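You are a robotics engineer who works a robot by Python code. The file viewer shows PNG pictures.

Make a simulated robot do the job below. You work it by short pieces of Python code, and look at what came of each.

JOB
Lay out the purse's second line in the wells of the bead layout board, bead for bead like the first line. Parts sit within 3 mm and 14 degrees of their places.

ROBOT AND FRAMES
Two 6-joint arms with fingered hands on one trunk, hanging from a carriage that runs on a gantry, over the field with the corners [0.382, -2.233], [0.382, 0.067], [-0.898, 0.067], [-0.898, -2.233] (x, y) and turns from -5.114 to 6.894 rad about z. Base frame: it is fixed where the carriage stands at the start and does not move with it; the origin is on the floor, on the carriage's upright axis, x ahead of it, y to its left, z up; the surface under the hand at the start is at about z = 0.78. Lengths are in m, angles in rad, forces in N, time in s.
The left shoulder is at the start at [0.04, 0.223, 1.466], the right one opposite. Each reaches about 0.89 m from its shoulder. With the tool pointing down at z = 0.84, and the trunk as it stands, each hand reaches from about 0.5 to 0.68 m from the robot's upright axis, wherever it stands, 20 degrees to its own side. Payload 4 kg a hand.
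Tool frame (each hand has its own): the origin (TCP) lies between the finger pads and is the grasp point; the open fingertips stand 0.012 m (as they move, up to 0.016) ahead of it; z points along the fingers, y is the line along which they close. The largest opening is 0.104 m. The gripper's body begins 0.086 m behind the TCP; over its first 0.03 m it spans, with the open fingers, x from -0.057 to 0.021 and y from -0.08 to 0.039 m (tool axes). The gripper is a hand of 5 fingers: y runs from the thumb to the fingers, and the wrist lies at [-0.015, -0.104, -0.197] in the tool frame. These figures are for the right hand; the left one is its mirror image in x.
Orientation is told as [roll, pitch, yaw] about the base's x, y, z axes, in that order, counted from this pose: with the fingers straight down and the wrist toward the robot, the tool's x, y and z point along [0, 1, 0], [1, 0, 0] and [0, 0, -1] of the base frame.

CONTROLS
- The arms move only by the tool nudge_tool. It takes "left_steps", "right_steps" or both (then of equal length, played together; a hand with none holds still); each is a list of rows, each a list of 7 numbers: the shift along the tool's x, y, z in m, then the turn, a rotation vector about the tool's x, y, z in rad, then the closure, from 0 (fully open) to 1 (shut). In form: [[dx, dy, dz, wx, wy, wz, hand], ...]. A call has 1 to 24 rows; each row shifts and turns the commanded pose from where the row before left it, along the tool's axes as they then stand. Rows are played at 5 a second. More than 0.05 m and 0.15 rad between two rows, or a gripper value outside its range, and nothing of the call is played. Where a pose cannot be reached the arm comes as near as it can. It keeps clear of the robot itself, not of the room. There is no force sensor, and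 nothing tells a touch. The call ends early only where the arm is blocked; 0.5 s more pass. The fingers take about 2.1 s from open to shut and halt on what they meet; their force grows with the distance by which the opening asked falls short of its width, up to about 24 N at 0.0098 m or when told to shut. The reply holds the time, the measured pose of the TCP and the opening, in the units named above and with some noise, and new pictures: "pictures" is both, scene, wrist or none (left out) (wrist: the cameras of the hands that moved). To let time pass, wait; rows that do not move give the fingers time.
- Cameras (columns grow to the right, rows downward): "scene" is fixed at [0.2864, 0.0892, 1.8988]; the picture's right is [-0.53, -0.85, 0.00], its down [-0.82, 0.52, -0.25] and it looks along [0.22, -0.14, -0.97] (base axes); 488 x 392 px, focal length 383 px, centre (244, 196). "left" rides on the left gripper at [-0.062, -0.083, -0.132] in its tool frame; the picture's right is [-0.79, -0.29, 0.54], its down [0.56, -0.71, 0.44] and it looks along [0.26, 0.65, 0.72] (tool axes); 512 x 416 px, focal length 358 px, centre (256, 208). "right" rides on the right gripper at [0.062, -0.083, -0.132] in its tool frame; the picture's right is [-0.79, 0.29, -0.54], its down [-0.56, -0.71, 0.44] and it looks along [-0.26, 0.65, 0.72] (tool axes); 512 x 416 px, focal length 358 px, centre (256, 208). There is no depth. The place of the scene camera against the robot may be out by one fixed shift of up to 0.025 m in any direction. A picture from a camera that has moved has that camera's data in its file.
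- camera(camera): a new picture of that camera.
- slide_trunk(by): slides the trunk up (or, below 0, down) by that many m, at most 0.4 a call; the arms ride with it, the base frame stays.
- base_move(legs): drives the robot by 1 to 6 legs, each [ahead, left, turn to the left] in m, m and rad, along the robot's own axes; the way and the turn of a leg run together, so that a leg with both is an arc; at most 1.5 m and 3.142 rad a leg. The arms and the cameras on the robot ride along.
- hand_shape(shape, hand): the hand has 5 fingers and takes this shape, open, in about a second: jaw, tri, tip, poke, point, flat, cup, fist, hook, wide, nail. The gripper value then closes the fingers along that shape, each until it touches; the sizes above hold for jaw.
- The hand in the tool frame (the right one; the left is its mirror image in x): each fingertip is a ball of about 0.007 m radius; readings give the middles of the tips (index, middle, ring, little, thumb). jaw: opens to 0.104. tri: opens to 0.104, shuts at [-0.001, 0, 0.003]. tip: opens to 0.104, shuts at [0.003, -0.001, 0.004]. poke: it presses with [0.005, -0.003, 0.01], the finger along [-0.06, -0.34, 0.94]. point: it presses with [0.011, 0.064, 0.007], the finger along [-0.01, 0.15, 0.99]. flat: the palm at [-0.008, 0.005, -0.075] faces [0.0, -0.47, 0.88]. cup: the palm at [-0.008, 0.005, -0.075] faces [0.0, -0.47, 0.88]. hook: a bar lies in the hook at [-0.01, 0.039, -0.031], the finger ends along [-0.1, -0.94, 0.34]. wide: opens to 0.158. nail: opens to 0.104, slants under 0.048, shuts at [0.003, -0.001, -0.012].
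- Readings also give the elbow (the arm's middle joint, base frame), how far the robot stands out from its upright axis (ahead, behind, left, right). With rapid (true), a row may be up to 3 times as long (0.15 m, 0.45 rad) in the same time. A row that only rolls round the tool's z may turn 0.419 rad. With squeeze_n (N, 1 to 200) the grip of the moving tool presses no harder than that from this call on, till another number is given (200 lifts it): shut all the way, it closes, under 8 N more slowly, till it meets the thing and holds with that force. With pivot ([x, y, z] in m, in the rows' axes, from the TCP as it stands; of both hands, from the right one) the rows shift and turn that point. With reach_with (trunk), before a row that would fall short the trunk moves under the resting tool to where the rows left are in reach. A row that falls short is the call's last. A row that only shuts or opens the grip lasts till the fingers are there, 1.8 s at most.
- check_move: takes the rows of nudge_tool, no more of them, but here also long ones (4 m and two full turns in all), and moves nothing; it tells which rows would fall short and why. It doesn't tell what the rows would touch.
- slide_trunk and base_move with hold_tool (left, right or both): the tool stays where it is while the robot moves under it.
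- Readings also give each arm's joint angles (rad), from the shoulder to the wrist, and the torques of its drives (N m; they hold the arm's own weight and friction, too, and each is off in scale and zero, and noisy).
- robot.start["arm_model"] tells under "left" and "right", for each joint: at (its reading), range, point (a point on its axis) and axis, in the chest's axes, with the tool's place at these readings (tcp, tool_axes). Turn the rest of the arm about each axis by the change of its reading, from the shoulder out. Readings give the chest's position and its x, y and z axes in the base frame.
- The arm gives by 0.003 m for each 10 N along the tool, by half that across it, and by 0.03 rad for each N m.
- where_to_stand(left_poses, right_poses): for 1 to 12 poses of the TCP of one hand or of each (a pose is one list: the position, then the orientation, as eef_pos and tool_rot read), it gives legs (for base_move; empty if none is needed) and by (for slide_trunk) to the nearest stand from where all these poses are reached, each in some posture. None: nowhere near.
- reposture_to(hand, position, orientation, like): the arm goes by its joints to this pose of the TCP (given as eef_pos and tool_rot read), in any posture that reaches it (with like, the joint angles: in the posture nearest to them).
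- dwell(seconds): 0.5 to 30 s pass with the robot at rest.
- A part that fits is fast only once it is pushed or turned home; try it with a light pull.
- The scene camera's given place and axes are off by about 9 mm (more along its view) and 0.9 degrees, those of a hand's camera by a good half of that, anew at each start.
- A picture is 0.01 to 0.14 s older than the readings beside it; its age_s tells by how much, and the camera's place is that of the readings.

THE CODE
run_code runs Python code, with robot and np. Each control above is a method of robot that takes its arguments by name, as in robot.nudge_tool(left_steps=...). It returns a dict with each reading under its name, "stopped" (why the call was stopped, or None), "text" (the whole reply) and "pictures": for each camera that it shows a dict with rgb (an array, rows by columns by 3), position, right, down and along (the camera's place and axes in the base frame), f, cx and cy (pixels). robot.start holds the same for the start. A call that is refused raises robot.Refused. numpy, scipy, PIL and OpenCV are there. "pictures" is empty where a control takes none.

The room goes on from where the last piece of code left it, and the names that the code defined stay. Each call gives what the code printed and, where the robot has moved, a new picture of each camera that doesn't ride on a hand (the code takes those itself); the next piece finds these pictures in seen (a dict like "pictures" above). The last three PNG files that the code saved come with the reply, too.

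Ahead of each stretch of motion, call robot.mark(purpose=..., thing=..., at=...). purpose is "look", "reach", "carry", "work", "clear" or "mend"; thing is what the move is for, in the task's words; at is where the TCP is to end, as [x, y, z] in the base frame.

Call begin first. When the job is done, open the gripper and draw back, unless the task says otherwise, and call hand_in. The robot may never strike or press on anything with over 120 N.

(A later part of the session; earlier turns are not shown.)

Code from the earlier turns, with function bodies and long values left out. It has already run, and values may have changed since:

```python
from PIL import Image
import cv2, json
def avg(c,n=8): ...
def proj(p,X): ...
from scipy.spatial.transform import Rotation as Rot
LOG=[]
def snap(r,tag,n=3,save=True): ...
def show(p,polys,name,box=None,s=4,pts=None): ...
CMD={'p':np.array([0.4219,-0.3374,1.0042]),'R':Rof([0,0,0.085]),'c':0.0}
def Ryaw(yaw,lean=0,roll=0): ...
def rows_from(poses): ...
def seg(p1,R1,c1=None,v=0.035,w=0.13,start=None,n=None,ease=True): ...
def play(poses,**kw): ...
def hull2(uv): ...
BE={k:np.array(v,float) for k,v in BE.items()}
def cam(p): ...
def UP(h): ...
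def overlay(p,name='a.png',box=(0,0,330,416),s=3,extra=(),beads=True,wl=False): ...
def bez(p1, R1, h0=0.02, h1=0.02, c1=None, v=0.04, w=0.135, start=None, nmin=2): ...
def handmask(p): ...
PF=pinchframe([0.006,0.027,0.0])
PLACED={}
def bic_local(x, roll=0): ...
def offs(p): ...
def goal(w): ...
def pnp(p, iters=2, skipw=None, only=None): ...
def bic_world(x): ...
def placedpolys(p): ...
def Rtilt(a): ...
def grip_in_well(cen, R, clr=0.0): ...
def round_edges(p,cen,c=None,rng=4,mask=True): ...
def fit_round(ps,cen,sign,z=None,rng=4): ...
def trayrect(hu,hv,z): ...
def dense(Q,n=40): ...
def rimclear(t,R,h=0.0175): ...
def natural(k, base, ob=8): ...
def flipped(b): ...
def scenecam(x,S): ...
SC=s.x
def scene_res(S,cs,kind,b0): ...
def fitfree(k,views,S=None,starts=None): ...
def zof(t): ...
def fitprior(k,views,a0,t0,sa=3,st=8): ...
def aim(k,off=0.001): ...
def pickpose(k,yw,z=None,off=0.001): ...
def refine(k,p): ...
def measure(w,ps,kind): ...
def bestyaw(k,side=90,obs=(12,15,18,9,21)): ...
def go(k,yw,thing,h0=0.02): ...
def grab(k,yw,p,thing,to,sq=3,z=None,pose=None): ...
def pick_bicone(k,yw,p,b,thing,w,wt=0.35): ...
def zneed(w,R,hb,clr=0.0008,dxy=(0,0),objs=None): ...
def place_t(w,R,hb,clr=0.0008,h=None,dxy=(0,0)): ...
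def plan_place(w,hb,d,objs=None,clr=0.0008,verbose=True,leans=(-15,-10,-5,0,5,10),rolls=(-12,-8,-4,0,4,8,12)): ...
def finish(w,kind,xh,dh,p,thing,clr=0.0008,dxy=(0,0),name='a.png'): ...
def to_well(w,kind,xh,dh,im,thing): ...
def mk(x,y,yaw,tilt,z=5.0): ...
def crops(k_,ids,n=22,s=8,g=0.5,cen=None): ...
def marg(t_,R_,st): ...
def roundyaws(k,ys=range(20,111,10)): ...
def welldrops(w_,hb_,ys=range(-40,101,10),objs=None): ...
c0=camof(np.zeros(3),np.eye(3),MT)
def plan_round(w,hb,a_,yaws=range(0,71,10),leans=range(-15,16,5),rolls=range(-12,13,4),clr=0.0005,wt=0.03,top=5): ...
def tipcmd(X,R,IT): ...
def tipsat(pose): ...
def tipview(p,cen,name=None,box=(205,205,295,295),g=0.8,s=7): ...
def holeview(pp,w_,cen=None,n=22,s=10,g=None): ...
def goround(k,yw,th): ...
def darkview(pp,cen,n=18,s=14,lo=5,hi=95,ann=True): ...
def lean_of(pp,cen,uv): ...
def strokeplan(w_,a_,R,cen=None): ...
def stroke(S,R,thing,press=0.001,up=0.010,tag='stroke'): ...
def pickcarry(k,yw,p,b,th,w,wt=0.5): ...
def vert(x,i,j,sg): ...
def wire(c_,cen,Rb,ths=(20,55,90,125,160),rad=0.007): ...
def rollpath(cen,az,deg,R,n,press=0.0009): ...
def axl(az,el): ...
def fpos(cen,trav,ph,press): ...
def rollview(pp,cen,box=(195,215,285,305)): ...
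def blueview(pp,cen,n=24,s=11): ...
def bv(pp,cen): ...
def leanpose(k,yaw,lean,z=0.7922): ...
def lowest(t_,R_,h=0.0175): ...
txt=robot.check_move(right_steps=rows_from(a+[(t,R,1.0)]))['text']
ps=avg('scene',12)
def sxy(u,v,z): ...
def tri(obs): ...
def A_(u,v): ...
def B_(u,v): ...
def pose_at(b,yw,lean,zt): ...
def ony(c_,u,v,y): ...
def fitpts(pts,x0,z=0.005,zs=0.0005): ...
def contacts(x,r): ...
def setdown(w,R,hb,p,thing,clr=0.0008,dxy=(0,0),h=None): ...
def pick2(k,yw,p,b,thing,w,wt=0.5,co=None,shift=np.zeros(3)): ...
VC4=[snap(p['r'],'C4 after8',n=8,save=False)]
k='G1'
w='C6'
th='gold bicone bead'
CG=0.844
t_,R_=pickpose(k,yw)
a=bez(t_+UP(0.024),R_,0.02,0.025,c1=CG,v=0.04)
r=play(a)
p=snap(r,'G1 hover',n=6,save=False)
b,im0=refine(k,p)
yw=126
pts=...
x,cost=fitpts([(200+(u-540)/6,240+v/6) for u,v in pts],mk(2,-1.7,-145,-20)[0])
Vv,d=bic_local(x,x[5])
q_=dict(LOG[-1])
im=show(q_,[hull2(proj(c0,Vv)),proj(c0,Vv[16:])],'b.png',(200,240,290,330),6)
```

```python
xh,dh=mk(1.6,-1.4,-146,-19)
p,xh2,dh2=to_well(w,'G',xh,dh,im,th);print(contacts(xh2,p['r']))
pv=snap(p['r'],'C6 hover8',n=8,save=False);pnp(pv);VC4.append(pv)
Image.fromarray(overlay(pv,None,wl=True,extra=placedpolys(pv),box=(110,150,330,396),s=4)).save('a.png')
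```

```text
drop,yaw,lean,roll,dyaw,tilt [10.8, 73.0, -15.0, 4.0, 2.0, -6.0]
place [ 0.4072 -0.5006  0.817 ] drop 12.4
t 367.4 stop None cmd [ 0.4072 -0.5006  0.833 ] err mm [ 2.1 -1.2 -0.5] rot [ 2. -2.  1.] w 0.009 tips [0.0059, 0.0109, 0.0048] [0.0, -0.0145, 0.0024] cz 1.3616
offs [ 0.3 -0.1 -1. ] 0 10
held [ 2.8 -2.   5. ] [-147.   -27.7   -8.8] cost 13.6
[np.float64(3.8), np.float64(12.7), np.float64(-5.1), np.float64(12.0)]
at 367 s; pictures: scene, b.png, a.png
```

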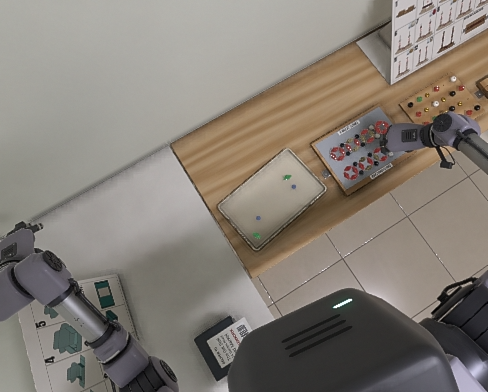

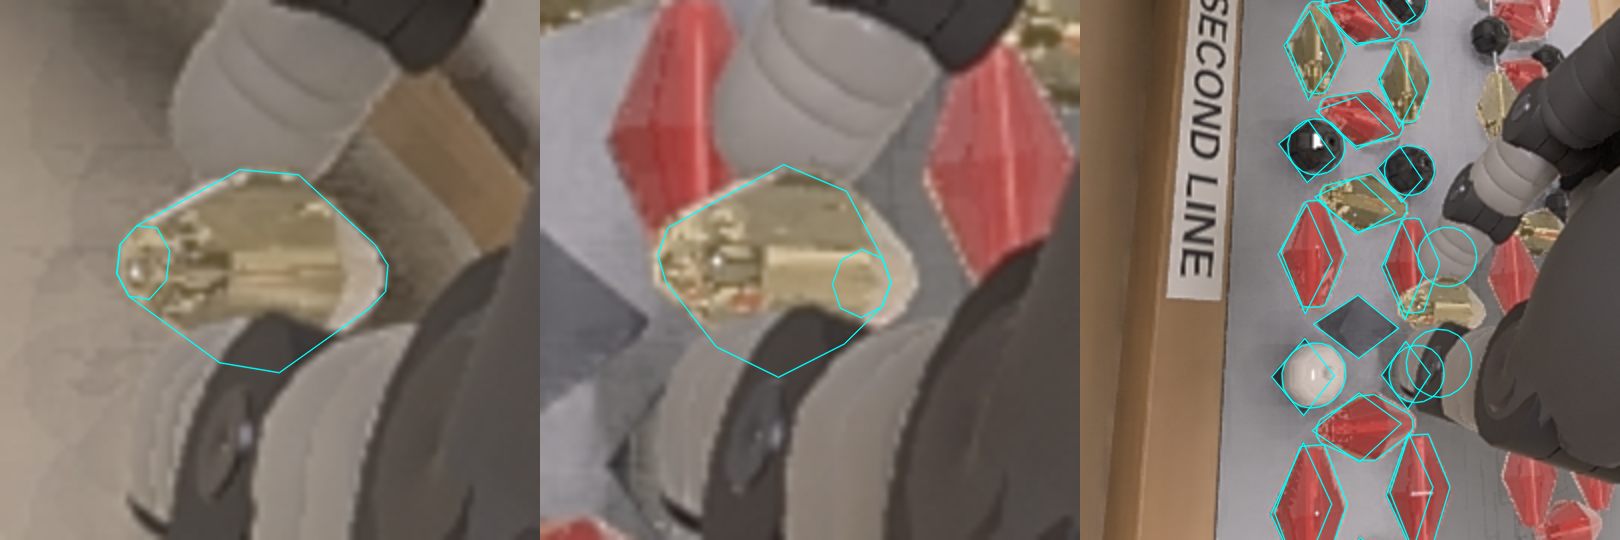

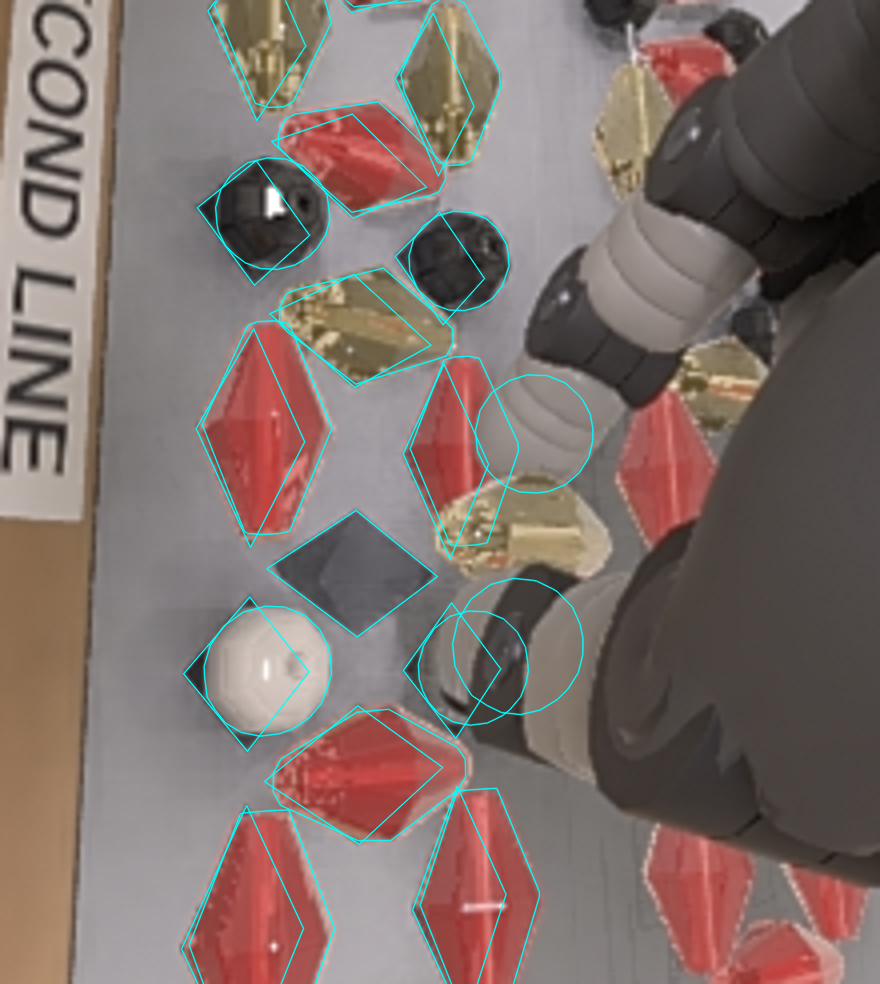

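```python
xh,dh=mk(2.15,-1.7,-147,-19.5)
p=finish(w,'G',xh,dh,p,th,clr=0.0006)
pv=snap(p['r'],'C6 after8',n=8,save=False);pnp(pv);VC4.append(pv)
Image.fromarray(overlay(pv,None,wl=False,extra=placedpolys(pv),box=(90,130,330,416),s=4)).save('b.png')
```

```text
drop,yaw,lean,roll,dyaw,tilt [11.1, 69.3, -15.0, -4.0, 0.0, -4.0]
set [ 0.4074 -0.5012  0.8168] drop 11.1
t 368.4 stop None cmd [ 0.4074 -0.5012  0.8168] err mm [ 0.5 -1.4 -0.4] rot [-1.  3.  0.] w 0.009 tips [0.0059, 0.0109, 0.0048] [0.0, -0.0145, 0.0024] cz 1.3617
t 370.7 stop None cmd [ 0.4074 -0.5012  0.8468] err mm [ 0.6 -0.6 -1.3] rot [-2.  5. -0.] w 0.0168 tips [0.0071, 0.0161, 0.0049] [0.0003, -0.018, 0.0029] cz 1.3616
C6 off mm [-0.6  0.3 -0. ] yaw 1.7 tilt -4.8 angle 5.1 cost 14.4
at 371 s; pictures: scene, a.png, b.png
```

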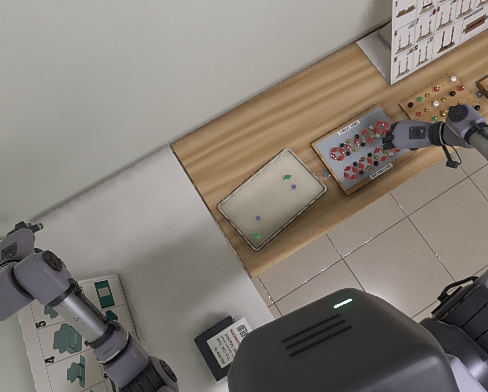

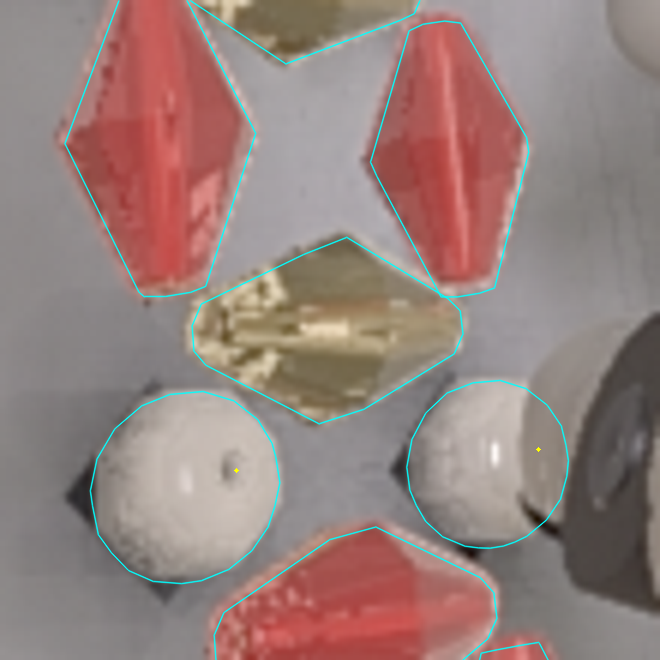

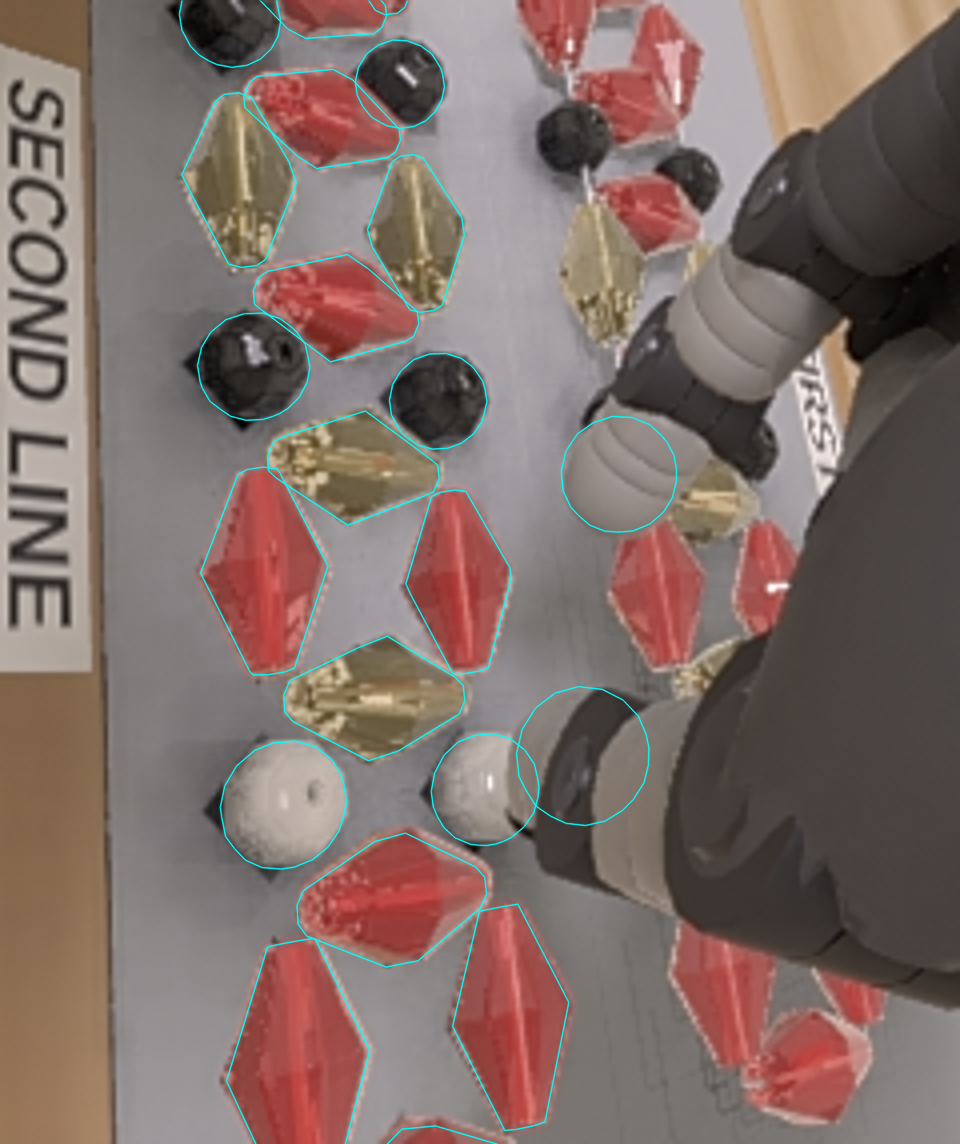

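```python
KIND={w_:('G' if w_ in('F2','N2','C5','C6') else 'R') for w_ in PLACED if w_[0] in 'CFN'}
tags=[pp['tag'] for pp in LOG]
RES={}
for w_ in sorted(KIND,key=lambda w_:-goal(w_)[1]):
    i0=min(i for i,t_ in enumerate(tags) if t_==w_+' after');vs=[];dirs=[]
    for i in range(len(LOG)-1,i0-1,-1):
        pp=LOG[i]
        if 'd' not in pp or 'down' in pp['tag']:continue
        c_=cam(pp);v_=c_['position']-goal(w_)[:3];dist=np.linalg.norm(v_)
        if dist>0.27 or -v_@c_['along']<0.1:continue
        uv=proj(c_,bic_world(np.r_[goal(w_),0]))
        if uv[:,0].min()<25 or uv[:,0].max()>485 or uv[:,1].min()<25 or uv[:,1].max()>390:continue
        hm=handmask(pp);u_=uv.astype(int)
        if hm[u_[:,1],u_[:,0]].mean()>0.08:continue
        if 'hover' in pp['tag'] and np.linalg.norm(uv.mean(0)-[240,284])<55:continue
        if any(np.degrees(np.arccos(min(1,(v_/dist)@d_)))<9 for d_ in dirs):continue
        vs.append(pp);dirs.append(v_/dist)
        if len(vs)==5:break
    print([pp['tag'] for pp in vs]);RES[w_]=(measure(w_,vs,KIND[w_]),vs)
```

```text
['C6 after8', 'C2 after8', 'C4 after8', 'N1 after', 'n1 after12']
C1 off mm [-0.8 -0.1 -0.5] yaw -1.3 tilt 5.0 angle 5.2 cost 114.8
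['C6 after8', 'C2 after8', 'C4 after8']
N1 off mm [-0.7 -0.9  1.3] yaw 1.9 tilt 9.4 angle 9.6 cost 85.2
['C6 after8', 'C3 after8', 'C4 hover', 'N2 after', 'lost G3']
F1 off mm [-0.2 -0.3 -0.3] yaw -1.0 tilt -1.8 angle 2.1 cost 84.0
['C6 after8']
C2 off mm [2.5 2.3 0. ] yaw -24.7 tilt 29.0 angle 37.4 cost 34.9
['C6 after8']
C3 off mm [0.4 0.8 0. ] yaw -2.8 tilt 3.1 angle 4.2 cost 13.5
['C6 after8', 'C3 after8', 'C4 after8', 'N2 after']
N2 off mm [-0.2 -0.  -0.4] yaw 0.3 tilt 1.9 angle 1.9 cost 74.3
['C6 after8', 'N2 after', 'N3 after', 'F3 after', 'f2 fixed']
F2 off mm [-0.2 -0.4 -0.7] yaw 0.6 tilt 0.2 angle 0.6 cost 102.9
['C6 after8']
C4 off mm [-0.5  0.6  0. ] yaw -0.9 tilt 4.4 angle 4.4 cost 9.4
['C6 after8', 'N3 after', 'F3 after', 'f2 drag']
C5 off mm [ 0.   0.  -0.6] yaw 0.0 tilt -2.5 angle 2.5 cost 75.2
['C6 after8']
N3 off mm [-0.5  0.   0. ] yaw 7.9 tilt 11.6 angle 14.0 cost 9.2
['C6 after8', 'N3 after', 'F3 after']
F3 off mm [-0.3  0.7 -0. ] yaw -1.8 tilt -2.7 angle 3.3 cost 32.9
['C6 after8']
C6 off mm [-0.6  0.3 -0. ] yaw 1.7 tilt -4.7 angle 5.0 cost 14.1
['C6 after8', 'N4 after', 'F4 after', 'C7 after']
C7 off mm [-0.2  0.1 -0.3] yaw 0.8 tilt 5.2 angle 5.2 cost 97.8
[]
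N4 off mm [0. 0. 0.] yaw 0.0 tilt 0.0 angle 0.0 cost 0.0
['N4 after', 'F4 after']
F4 off mm [-0.3  0.4 -0.1] yaw -5.1 tilt -14.7 angle 15.6 cost 51.4
[]
C8 off mm [0. 0. 0.] yaw 0.0 tilt 0.0 angle 0.0 cost 0.0
at 371 s; pictures: none, as the robot has not moved
```

```python
def last(tag):return LOG[max(i for i,t_ in enumerate(tags) if t_==tag)]
def cmp(w_,pp,n=36,s=6):
    c_=cam(pp);g=goal(w_);uv=proj(c_,g[:3]);u0=int(np.clip(uv[0]-n,0,512-2*n));v0=int(np.clip(uv[1]-n,0,416-2*n))
    im=np.array(Image.fromarray(np.clip(255*(pp['rgb'][v0:v0+2*n,u0:u0+2*n]/255)**0.8,0,255).astype(np.uint8)).resize((2*n*s,2*n*s),Image.BICUBIC))
    for tl_,col in((0,(0,255,255)),(14,(255,255,0)),(-14,(0,0,255))):
        b_=np.r_[g[:4],np.radians(tl_),0];Vv=bic_world(b_)
        for P_ in([hull2(proj(c_,Vv))] if tl_==0 else [proj(c_,Vv[8:16]),proj(c_,Vv[16:])]):
            cv2.polylines(im,[((np.asarray(P_)-[u0,v0])*s*16-8).astype(np.int32)],True,col,1,cv2.LINE_AA,4)
    cv2.putText(im,w_+' '+pp['tag'],(3,14),cv2.FONT_HERSHEY_SIMPLEX,0.5,(0,255,0),1);return im
A1=[cmp('N4',last('C6 after8')),cmp('F4',last('C6 after8')),cmp('N3',last('C6 after8')),cmp('F3',last('C6 after8'))]
A2=[cmp('N1',last('C2 after8')),cmp('N1',last('C4 after8')),cmp('C2',last('C6 after8'),n=24,s=9),cmp('C2',last('C2 after8'))]
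A3=[cmp('C8',last('C6 hover8')),cmp('C8',last('F4 after')),cmp('C8',last('C7 after')),cmp('C7',last('C6 after8'))]
Image.fromarray(np.vstack([np.hstack(A1),np.hstack(A2),np.hstack(A3)])).save('b.png')
```

```text
at 371 s; pictures: b.png
```

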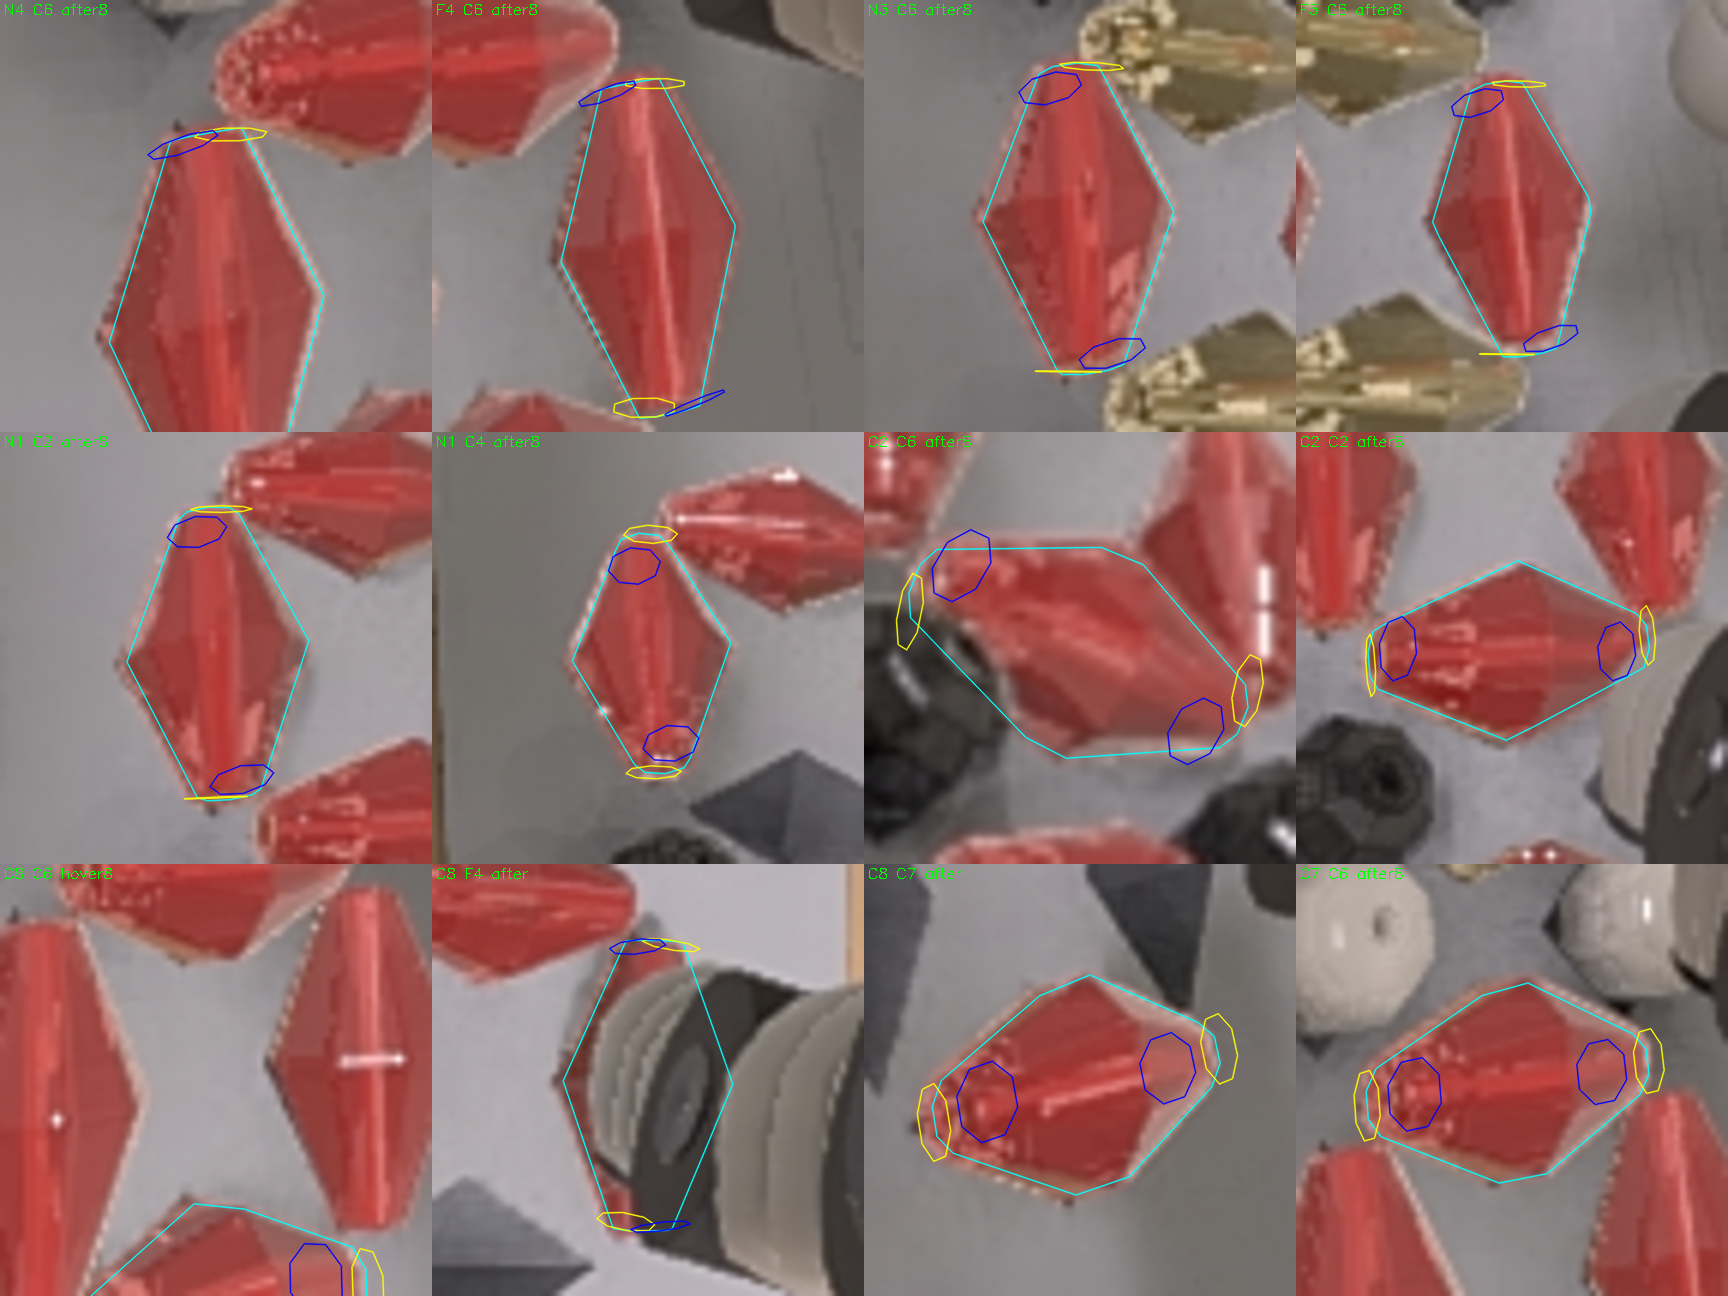

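```python
tE=np.array([0.43,-0.43,0.96]);robot.mark(purpose='clear',thing='bead layout board',at=[float(v) for v in tE])
t1=np.array([0.437,-0.478,0.875]);R1_=Ryaw(62,-4,0)@PF.T
a=seg(t1,R1_,c1=0.7,v=0.017,w=0.1);print(len(a),robot.check_move(right_steps=rows_from(a))['text'][:40])
r=play(a);pF=snap(r,'final1',n=14,save=False);pnp(pF);tags=[pp['tag'] for pp in LOG]
Image.fromarray(overlay(pF,None,wl=False,extra=placedpolys(pF),box=(80,100,300,416),s=4)).save('b.png')
ims=[]
for w_ in('f1','n1','f2','n2','f3','n3'):
    ims.append(holeview(pF,w_,n=15,s=10))
Image.fromarray(np.hstack(ims)).save('a.png')
```

```text
3 every row is in reach
right fingertips a
t 371.9 stop None cmd [ 0.437 -0.478  0.875] err mm [-0.1 -2.1 -0.1] rot [ 0.  7. -4.] w 0.0266 tips [0.0073, 0.0205, 0.0051] [0.0005, -0.0244, 0.0022] cz 1.3616
f1 origin 115 182
n1 origin 60 182
f2 origin 132 269
n2 origin 74 279
f3 origin 152 370
n3 origin 91 394
at 372 s; pictures: scene, b.png, a.png
```

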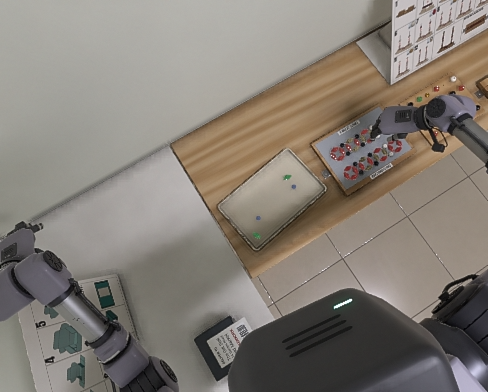

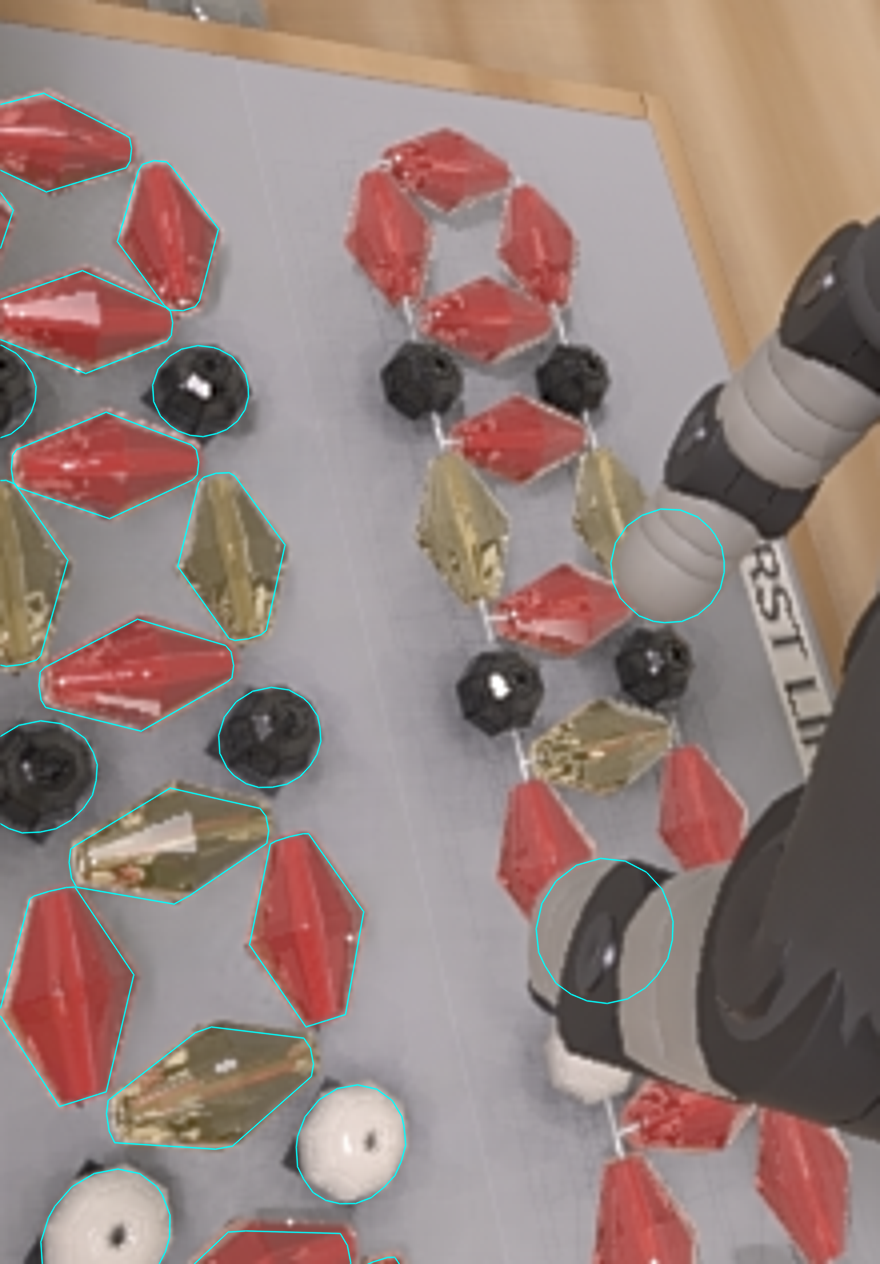

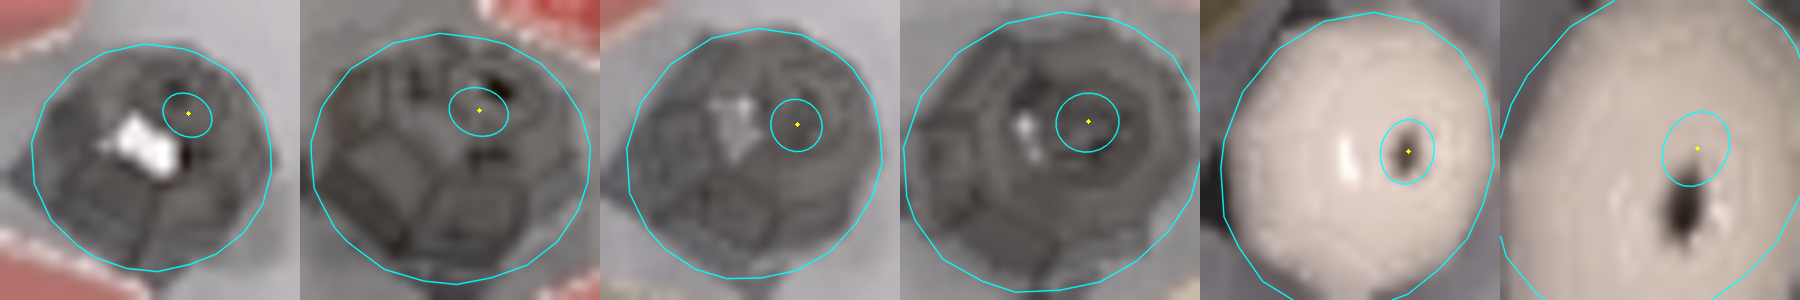

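```python
rows_=[]
for ann in(False,True):
    rows_.append(np.hstack([darkview(pF,goal(w_),n=16,s=12,lo=5,hi=80,ann=ann) for w_ in('f1','n1','f2','n2')]))
Image.fromarray(np.vstack(rows_)).save('b.png')
Image.fromarray(np.hstack([darkview(last('C3 after8'),goal('f1'),n=18,s=11,hi=80),darkview(last('C2 after8'),goal('n1'),n=18,s=11,hi=80),darkview(last('C3 after8'),goal('f2'),n=18,s=11,hi=80),darkview(last('C4 after8'),goal('n2'),n=18,s=11,hi=80)])).save('a.png')
```

```text
origin 114 181 s 12
origin 59 181 s 12
origin 131 268 s 12
origin 73 278 s 12
origin 114 181 s 12
origin 59 181 s 12
origin 131 268 s 12
origin 73 278 s 12
origin 206 266 s 11
origin 157 314 s 11
origin 221 375 s 11
origin 164 317 s 11
at 372 s; pictures: b.png, a.png
```

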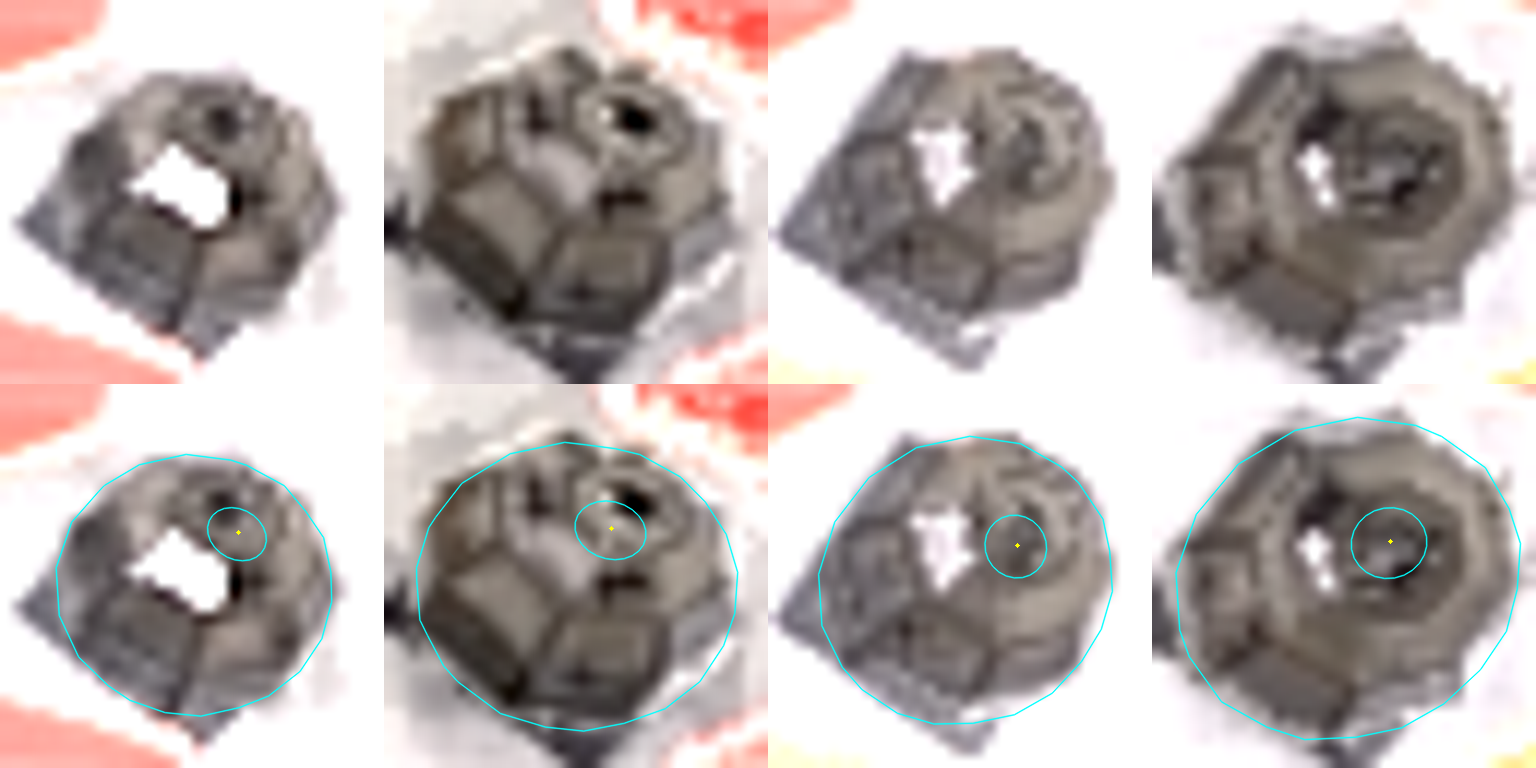

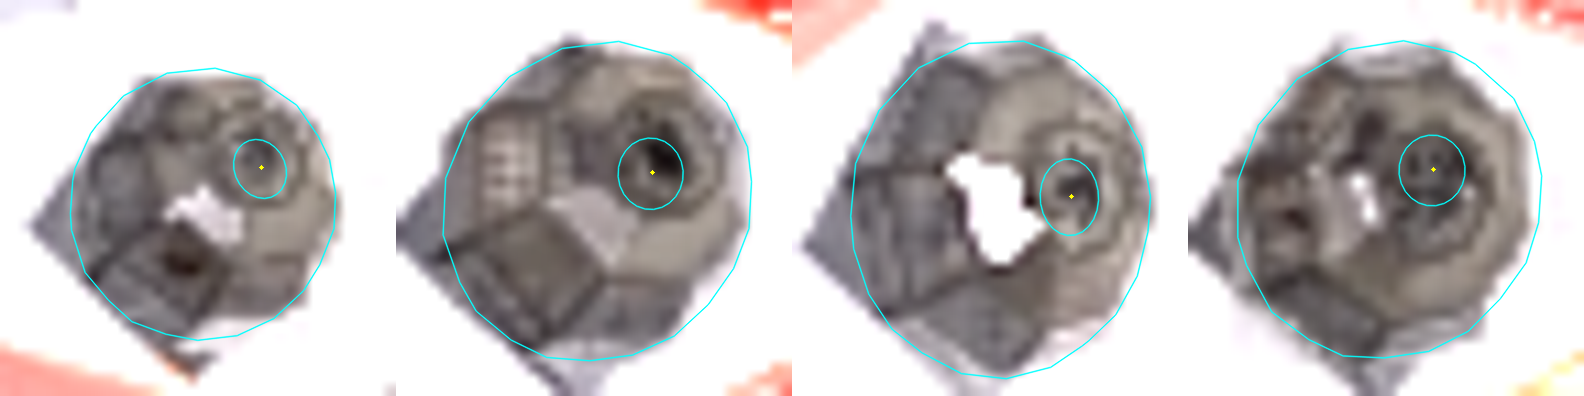

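```python
from scipy import ndimage as ndi
from scipy.optimize import minimize
THS=np.radians([20,48,76,104,132,160])
P0=0.00705*np.array([[[np.sin(t_)*np.cos(j*np.pi/4),np.sin(t_)*np.sin(j*np.pi/4),np.cos(t_)] for j in range(8)] for t_ in THS])
ED=[(P0[i,j],P0[i,(j+1)%8]) for i in range(4) for j in range(8)]+[(P0[i,j],P0[i+1,j]) for i in range(4) for j in range(8)]
EA=np.array([e[0] for e in ED]);EB=np.array([e[1] for e in ED]);SS=np.array([.15,.38,.62,.85])
EP=EA[:,None]+(EB-EA)[:,None]*SS[None,:,None]
def prep(pp):
    g=np.log(np.clip(pp['rgb'].mean(2),8,110)+8)
    H=[ndi.gaussian_filter(g,0.7,order=o) for o in((0,2),(1,1),(2,0))];G=[ndi.gaussian_filter(g,0.6,order=o) for o in((0,1),(1,0))];return cam(pp),H,G
def score(D,cen,Rb,sh):
    c_,H,G=D;v_=c_['position']-cen;v_/=np.linalg.norm(v_)
    m=(EA+EB)/2@Rb.T;vis=np.clip((m@v_/np.linalg.norm(m,axis=1)-0.3)/0.25,0,1)
    a_=proj(c_,cen+EA@Rb.T);b_=proj(c_,cen+EB@Rb.T);d=b_-a_;L=np.linalg.norm(d,axis=1);n=np.stack([-d[:,1],d[:,0]],1)/L[:,None]
    U=proj(c_,(cen+EP@Rb.T).reshape(-1,3))+sh-0.5;co=[U[:,1],U[:,0]]
    h=[ndi.map_coordinates(x_,co,order=1).reshape(-1,4) for x_ in H];g=[ndi.map_coordinates(x_,co,order=1).reshape(-1,4) for x_ in G]
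    rid=h[0]*n[:,:1]**2+2*h[1]*n[:,:1]*n[:,1:]+h[2]*n[:,1:]**2;gr=np.abs(g[0]*n[:,:1]+g[1]*n[:,1:])
    s_=np.tanh(rid/0.12).mean(1)+0.5*np.tanh(gr/0.12).mean(1);return (s_*vis*L).sum()/(vis*L).sum()
def orient(w_,pps):
    cen=goal(w_)[:3];Ds=[prep(pp) for pp in pps];RB=lambda x:Rot.from_rotvec([-x[1],x[0],0]).as_matrix()@Rot.from_euler('z',x[2]).as_matrix()
    shs=[np.array([a_,b_]) for a_ in(-0.8,0,0.8) for b_ in(-0.8,0,0.8)];c=[]
    for tx in np.radians(range(-12,13,6)):
        for ty in np.radians(range(-12,13,6)):
            for sp in np.radians(range(0,45,5)):
                Rb=RB([tx,ty,sp]);S_=[[score(D,cen,Rb,s_) for s_ in shs] for D in Ds];c.append((sum(max(s_) for s_ in S_),[tx,ty,sp]+[v for s_ in S_ for v in shs[int(np.argmax(s_))]]))
    c.sort(key=lambda o:-o[0]);res=[]
    for _,x in c[:3]:
        sc=np.r_[[.05]*3,[.4]*(2*len(Ds))]
        f=lambda y:-sum(score(D,cen,RB(y*sc),(y*sc)[3+2*i:5+2*i]) for i,D in enumerate(Ds))+0.01*(((y*sc)[3:])**2).sum()
        s=minimize(f,np.array(x)/sc,method='Powell',options={'xtol':0.05,'ftol':1e-3});res.append((s.fun,s.x*sc))
    res.sort(key=lambda o:o[0]);x=res[0][1]
    print(w_,[(round(-f_/len(Ds),2),np.degrees(y[:3]).round(1)) for f_,y in res],'tilt',np.degrees(np.hypot(*x[:2])).round(1),x[3:].round(1))
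    ims=[]
    for i,pp in enumerate(pps):
        c_=cam(pp);uv=proj(c_,cen);n=18;q=dict(pp);q['rgb']=255*np.clip((pp['rgb']-5)/85,0,1)**0.8
        ims.append(show(q,[P_+x[3+2*i:5+2*i] for P_ in wire(c_,cen,RB(x),ths=(20,48,76,104,132,160),rad=0.00705)],None,(int(uv[0])-n,int(uv[1])-n,int(uv[0])+n,int(uv[1])+n),10))
    return np.hstack(ims)
Image.fromarray(np.vstack([orient('n1',[pF,last('C2 after8'),last('C3 after8'),last('lost G3')]),orient('f1',[pF,last('C3 after8'),last('f1 after12'),last('lost G3')])])).save('b.png')
```

```text
n1 [(np.float64(0.69), array([ 6. ,  5.2, 15. ])), (np.float64(0.69), array([ 4.7,  5.7, 14.5])), (np.float64(0.69), array([ 4.5,  6.5, 14.3]))] tilt 7.9 [-0.4 -0.6 -0.3 -0.1 -0.2 -0.1 -0.9  0.1]
f1 [(np.float64(0.72), array([-6. ,  1.2, 27.1])), (np.float64(0.72), array([-5.9,  1. , 27.2])), (np.float64(0.72), array([-6.6,  1.3, 27.1]))] tilt 6.1 [ 0.1 -0.9  0.3 -0.4 -0.5  0.4 -0.1  0.4]
at 372 s; pictures: b.png
```

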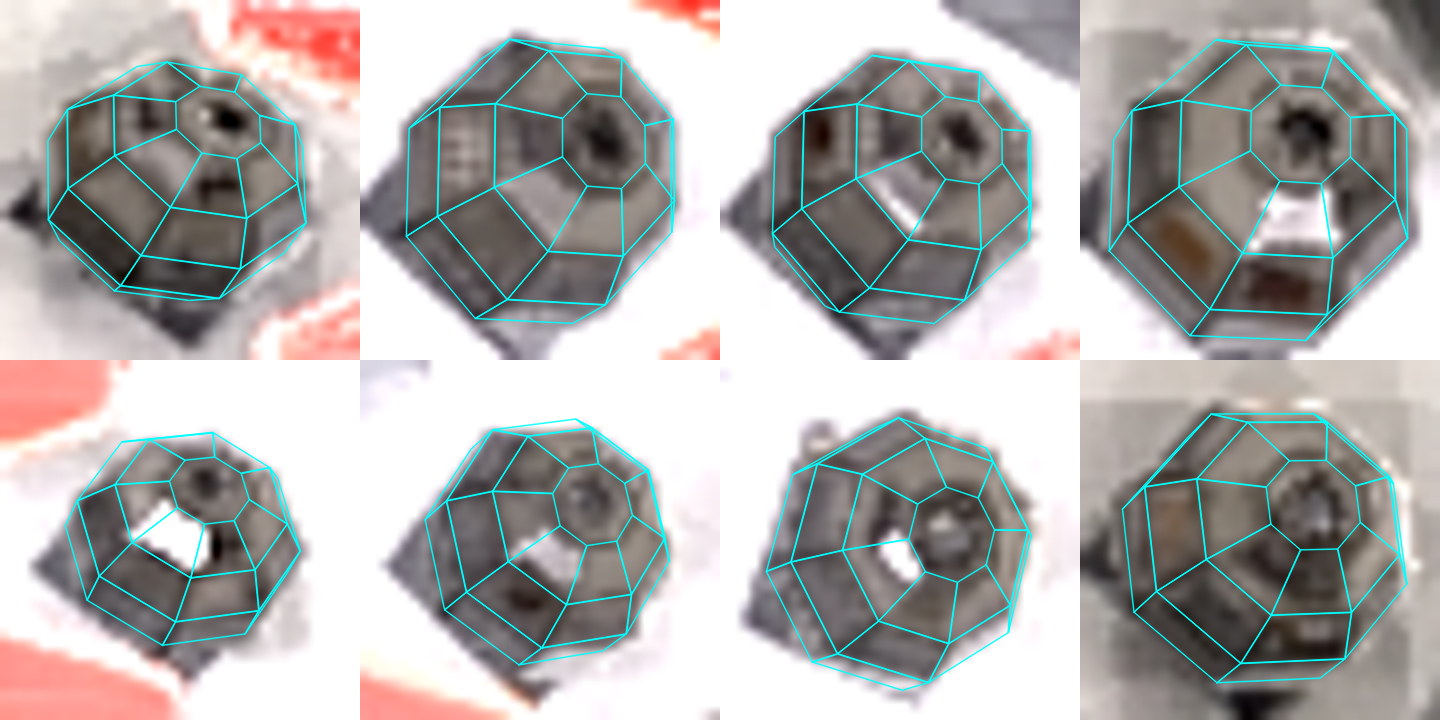

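```python
Image.fromarray(np.vstack([orient('f2',[pF,last('C3 after8'),last('C6 hover8')]),orient('n2',[pF,last('C4 after8'),last('C6 hover8')])])).save('a.png')
RE=Ryaw(35,0,0)@PF.T;tE=np.array([0.44,-0.36,0.98])
robot.mark(purpose='clear',thing='bead layout board',at=[float(v) for v in tE])
p0=CMD['p'].copy();R0_=CMD['R'].copy();rv=Rot.from_matrix(R0_.T@RE).as_rotvec();a=[]
for s in(0.1,0.28,0.5,0.72,0.9,1.0):
    a.append((p0+np.r_[(tE-p0)[:2]*s**1.4,(tE-p0)[2]*s**0.85],R0_@Rot.from_rotvec(rv*s).as_matrix(),0.7*(1-s)))
txt=robot.check_move(right_steps=rows_from(a))['text'];print(txt[:60]);assert 'every row' in txt
r=play(a);pE=snap(r,'final2',n=8,save=False)
ps=avg('scene',14)
Image.fromarray(np.clip(ps['rgb'][90:260,210:430],0,255).astype(np.uint8)).resize((220*7,170*7),Image.BICUBIC).save('b.png')
Image.fromarray(np.clip(ps['rgb'],0,255).astype(np.uint8)).resize((976,784),Image.BICUBIC).save('c.png')
```

```text
f2 [(np.float64(0.74), array([ 1.4,  3.2, 26.1])), (np.float64(0.74), array([ 1.2,  3.4, 26.5])), (np.float64(0.74), array([ 2.3,  2.9, 26.4]))] tilt 3.5 [ 0.4 -0.7 -0.2 -0.3 -0.3 -0. ]
n2 [(np.float64(0.74), array([-0.6, -9. , 27.3])), (np.float64(0.74), array([-0.6, -9.1, 27.5])), (np.float64(0.73), array([-0.2, -7.2, 27.4]))] tilt 9.0 [ 0.1 -0.7 -0.6  0.2 -0.3 -0.3]
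right hand would fall short: row 3, 4, 5, 6 (row 3: the arm 
Traceback (most recent call last):
  File "code203", line 7, in <module>
    txt=robot.check_move(right_steps=rows_from(a))['text'];print(txt[:60]);assert 'every row' in txt
                                                                                  ^^^^^^^^^^^^^^^^^^
AssertionError
at 372 s; pictures: scene, a.png
```

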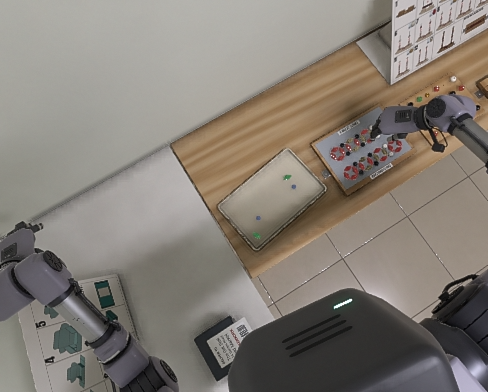

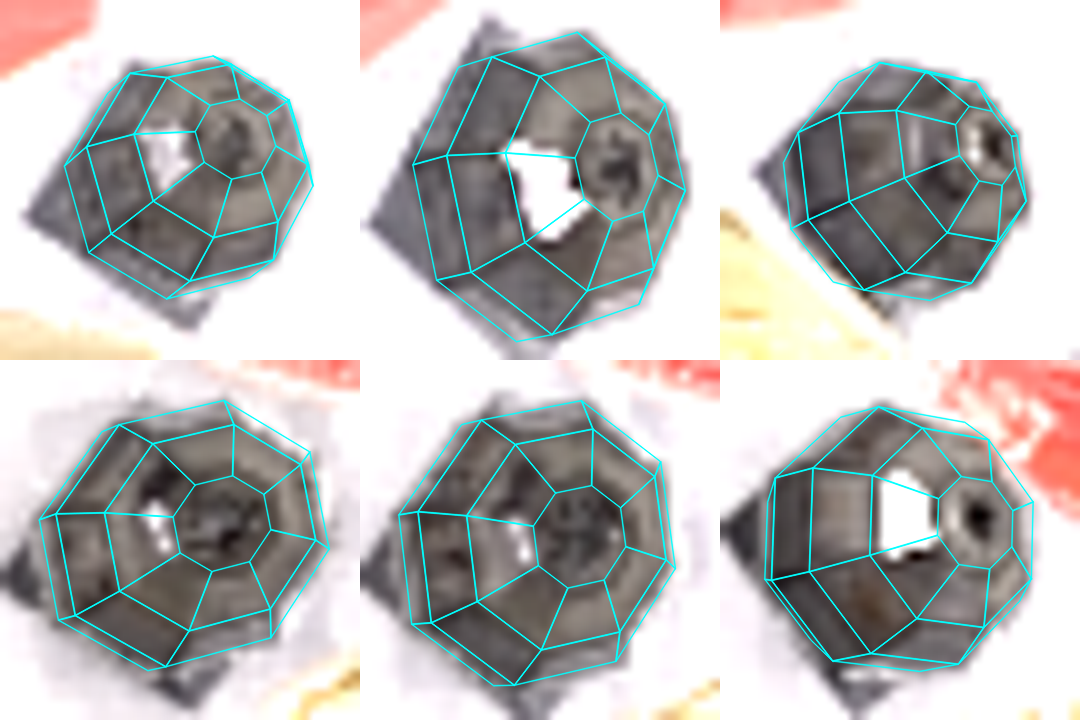

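```python
print(txt)
def retreat(tE,yaw,lean=0,roll=0,ss=(0.08,0.24,0.44,0.64,0.82,0.94,1.0)):
    RE=Ryaw(yaw,lean,roll)@PF.T;rv=Rot.from_matrix(R0_.T@RE).as_rotvec()
    return [(p0+np.r_[(tE-p0)[:2]*s**1.2,(tE-p0)[2]*s**0.9],R0_@Rot.from_rotvec(rv*s).as_matrix(),0.7*(1-s)) for s in ss]
for tE,yaw in(((0.48,-0.38,0.96),30),((0.50,-0.36,0.96),25),((0.48,-0.36,0.94),30),((0.52,-0.38,0.97),25),((0.46,-0.34,0.93),30)):
    a=retreat(np.array(tE),yaw);print(tE,yaw,robot.check_move(right_steps=rows_from(a))['text'][:110].replace('\n',' '),np.abs(np.array(rows_from(a))[:,3:6]).max().round(2))
```

```text
right hand would fall short: row 3, 4, 5, 6 (row 3: the arm can't take that pose from this posture; short by 0.005 m and 0.017 rad; the last pose is in reach with the trunk moved by 0.05 m; with reach_with the robot looks for a place from which the rows are in reach)
right fingertips at the last pose, as now bent (base frame): [[0.457, -0.347, 0.975], [0.441, -0.373, 1.027], [0.444, -0.389, 1.036], [0.447, -0.404, 1.042], [0.418, -0.371, 0.977]]
(0.48, -0.38, 0.96) 30 every row is in reach right fingertips at the last pose, as now bent (base frame): [[0.498, -0.369, 0.955], [0 0.11
(0.5, -0.36, 0.96) 25 every row is in reach right fingertips at the last pose, as now bent (base frame): [[0.519, -0.35, 0.955], [0. 0.13
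(0.48, -0.36, 0.94) 30 every row is in reach right fingertips at the last pose, as now bent (base frame): [[0.498, -0.349, 0.935], [0 0.11
(0.52, -0.38, 0.97) 25 every row is in reach right fingertips at the last pose, as now bent (base frame): [[0.539, -0.37, 0.965], [0. 0.13
(0.46, -0.34, 0.93) 30 every row is in reach right fingertips at the last pose, as now bent (base frame): [[0.478, -0.329, 0.925], [0 0.11
at 372 s; pictures: scene
```

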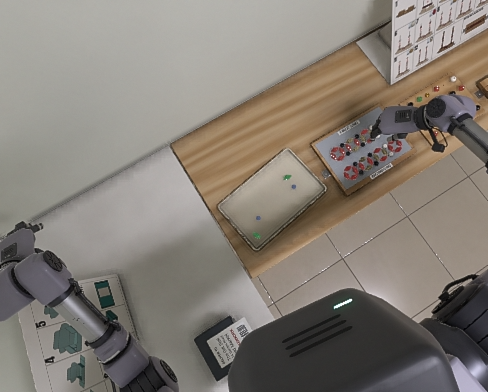

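```python
tE=np.array([0.49,-0.25,0.96])
a=retreat(tE,25,ss=(0.07,0.2,0.36,0.52,0.68,0.83,0.94,1.0));txt=robot.check_move(right_steps=rows_from(a))['text'];print(txt[:40],np.linalg.norm(np.array(rows_from(a))[:,:3],axis=1).max());assert 'every row' in txt
robot.mark(purpose='clear',thing='bead layout board',at=[float(v) for v in tE])
r=play(a)
ps=avg('scene',14)
Image.fromarray(np.clip(ps['rgb'][90:260,210:430],0,255).astype(np.uint8)).resize((220*7,170*7),Image.BICUBIC).save('b.png')
cs=scenecam(SC,ps);S=5000;xs=0.53-np.arange(int(0.18*S))/S;ys=-0.33-np.arange(int(0.26*S))/S
X,Y=np.meshgrid(xs,ys,indexing='ij');U=proj(cs,np.stack([X.ravel(),Y.ravel(),np.full(X.size,0.801)],1)).reshape(*X.shape,2).astype(np.float32)-0.5
Image.fromarray(np.clip(cv2.remap(ps['rgb'].astype(np.float32),U[...,0],U[...,1],cv2.INTER_CUBIC),0,255).astype(np.uint8)).save('a.png')
```

```text
every row is in reach
right fingertips a 0.0425567100165817
t 374.1 stop None cmd [ 0.49 -0.25  0.96] err mm [ 0.9 -0.9 -0.3] rot [4. 1. 0.] w 0.084 tips [0.0101, 0.0485, 0.0042] [-0.0021, -0.0487, 0.0029] cz 1.3617
at 374 s; pictures: scene, b.png, a.png
```

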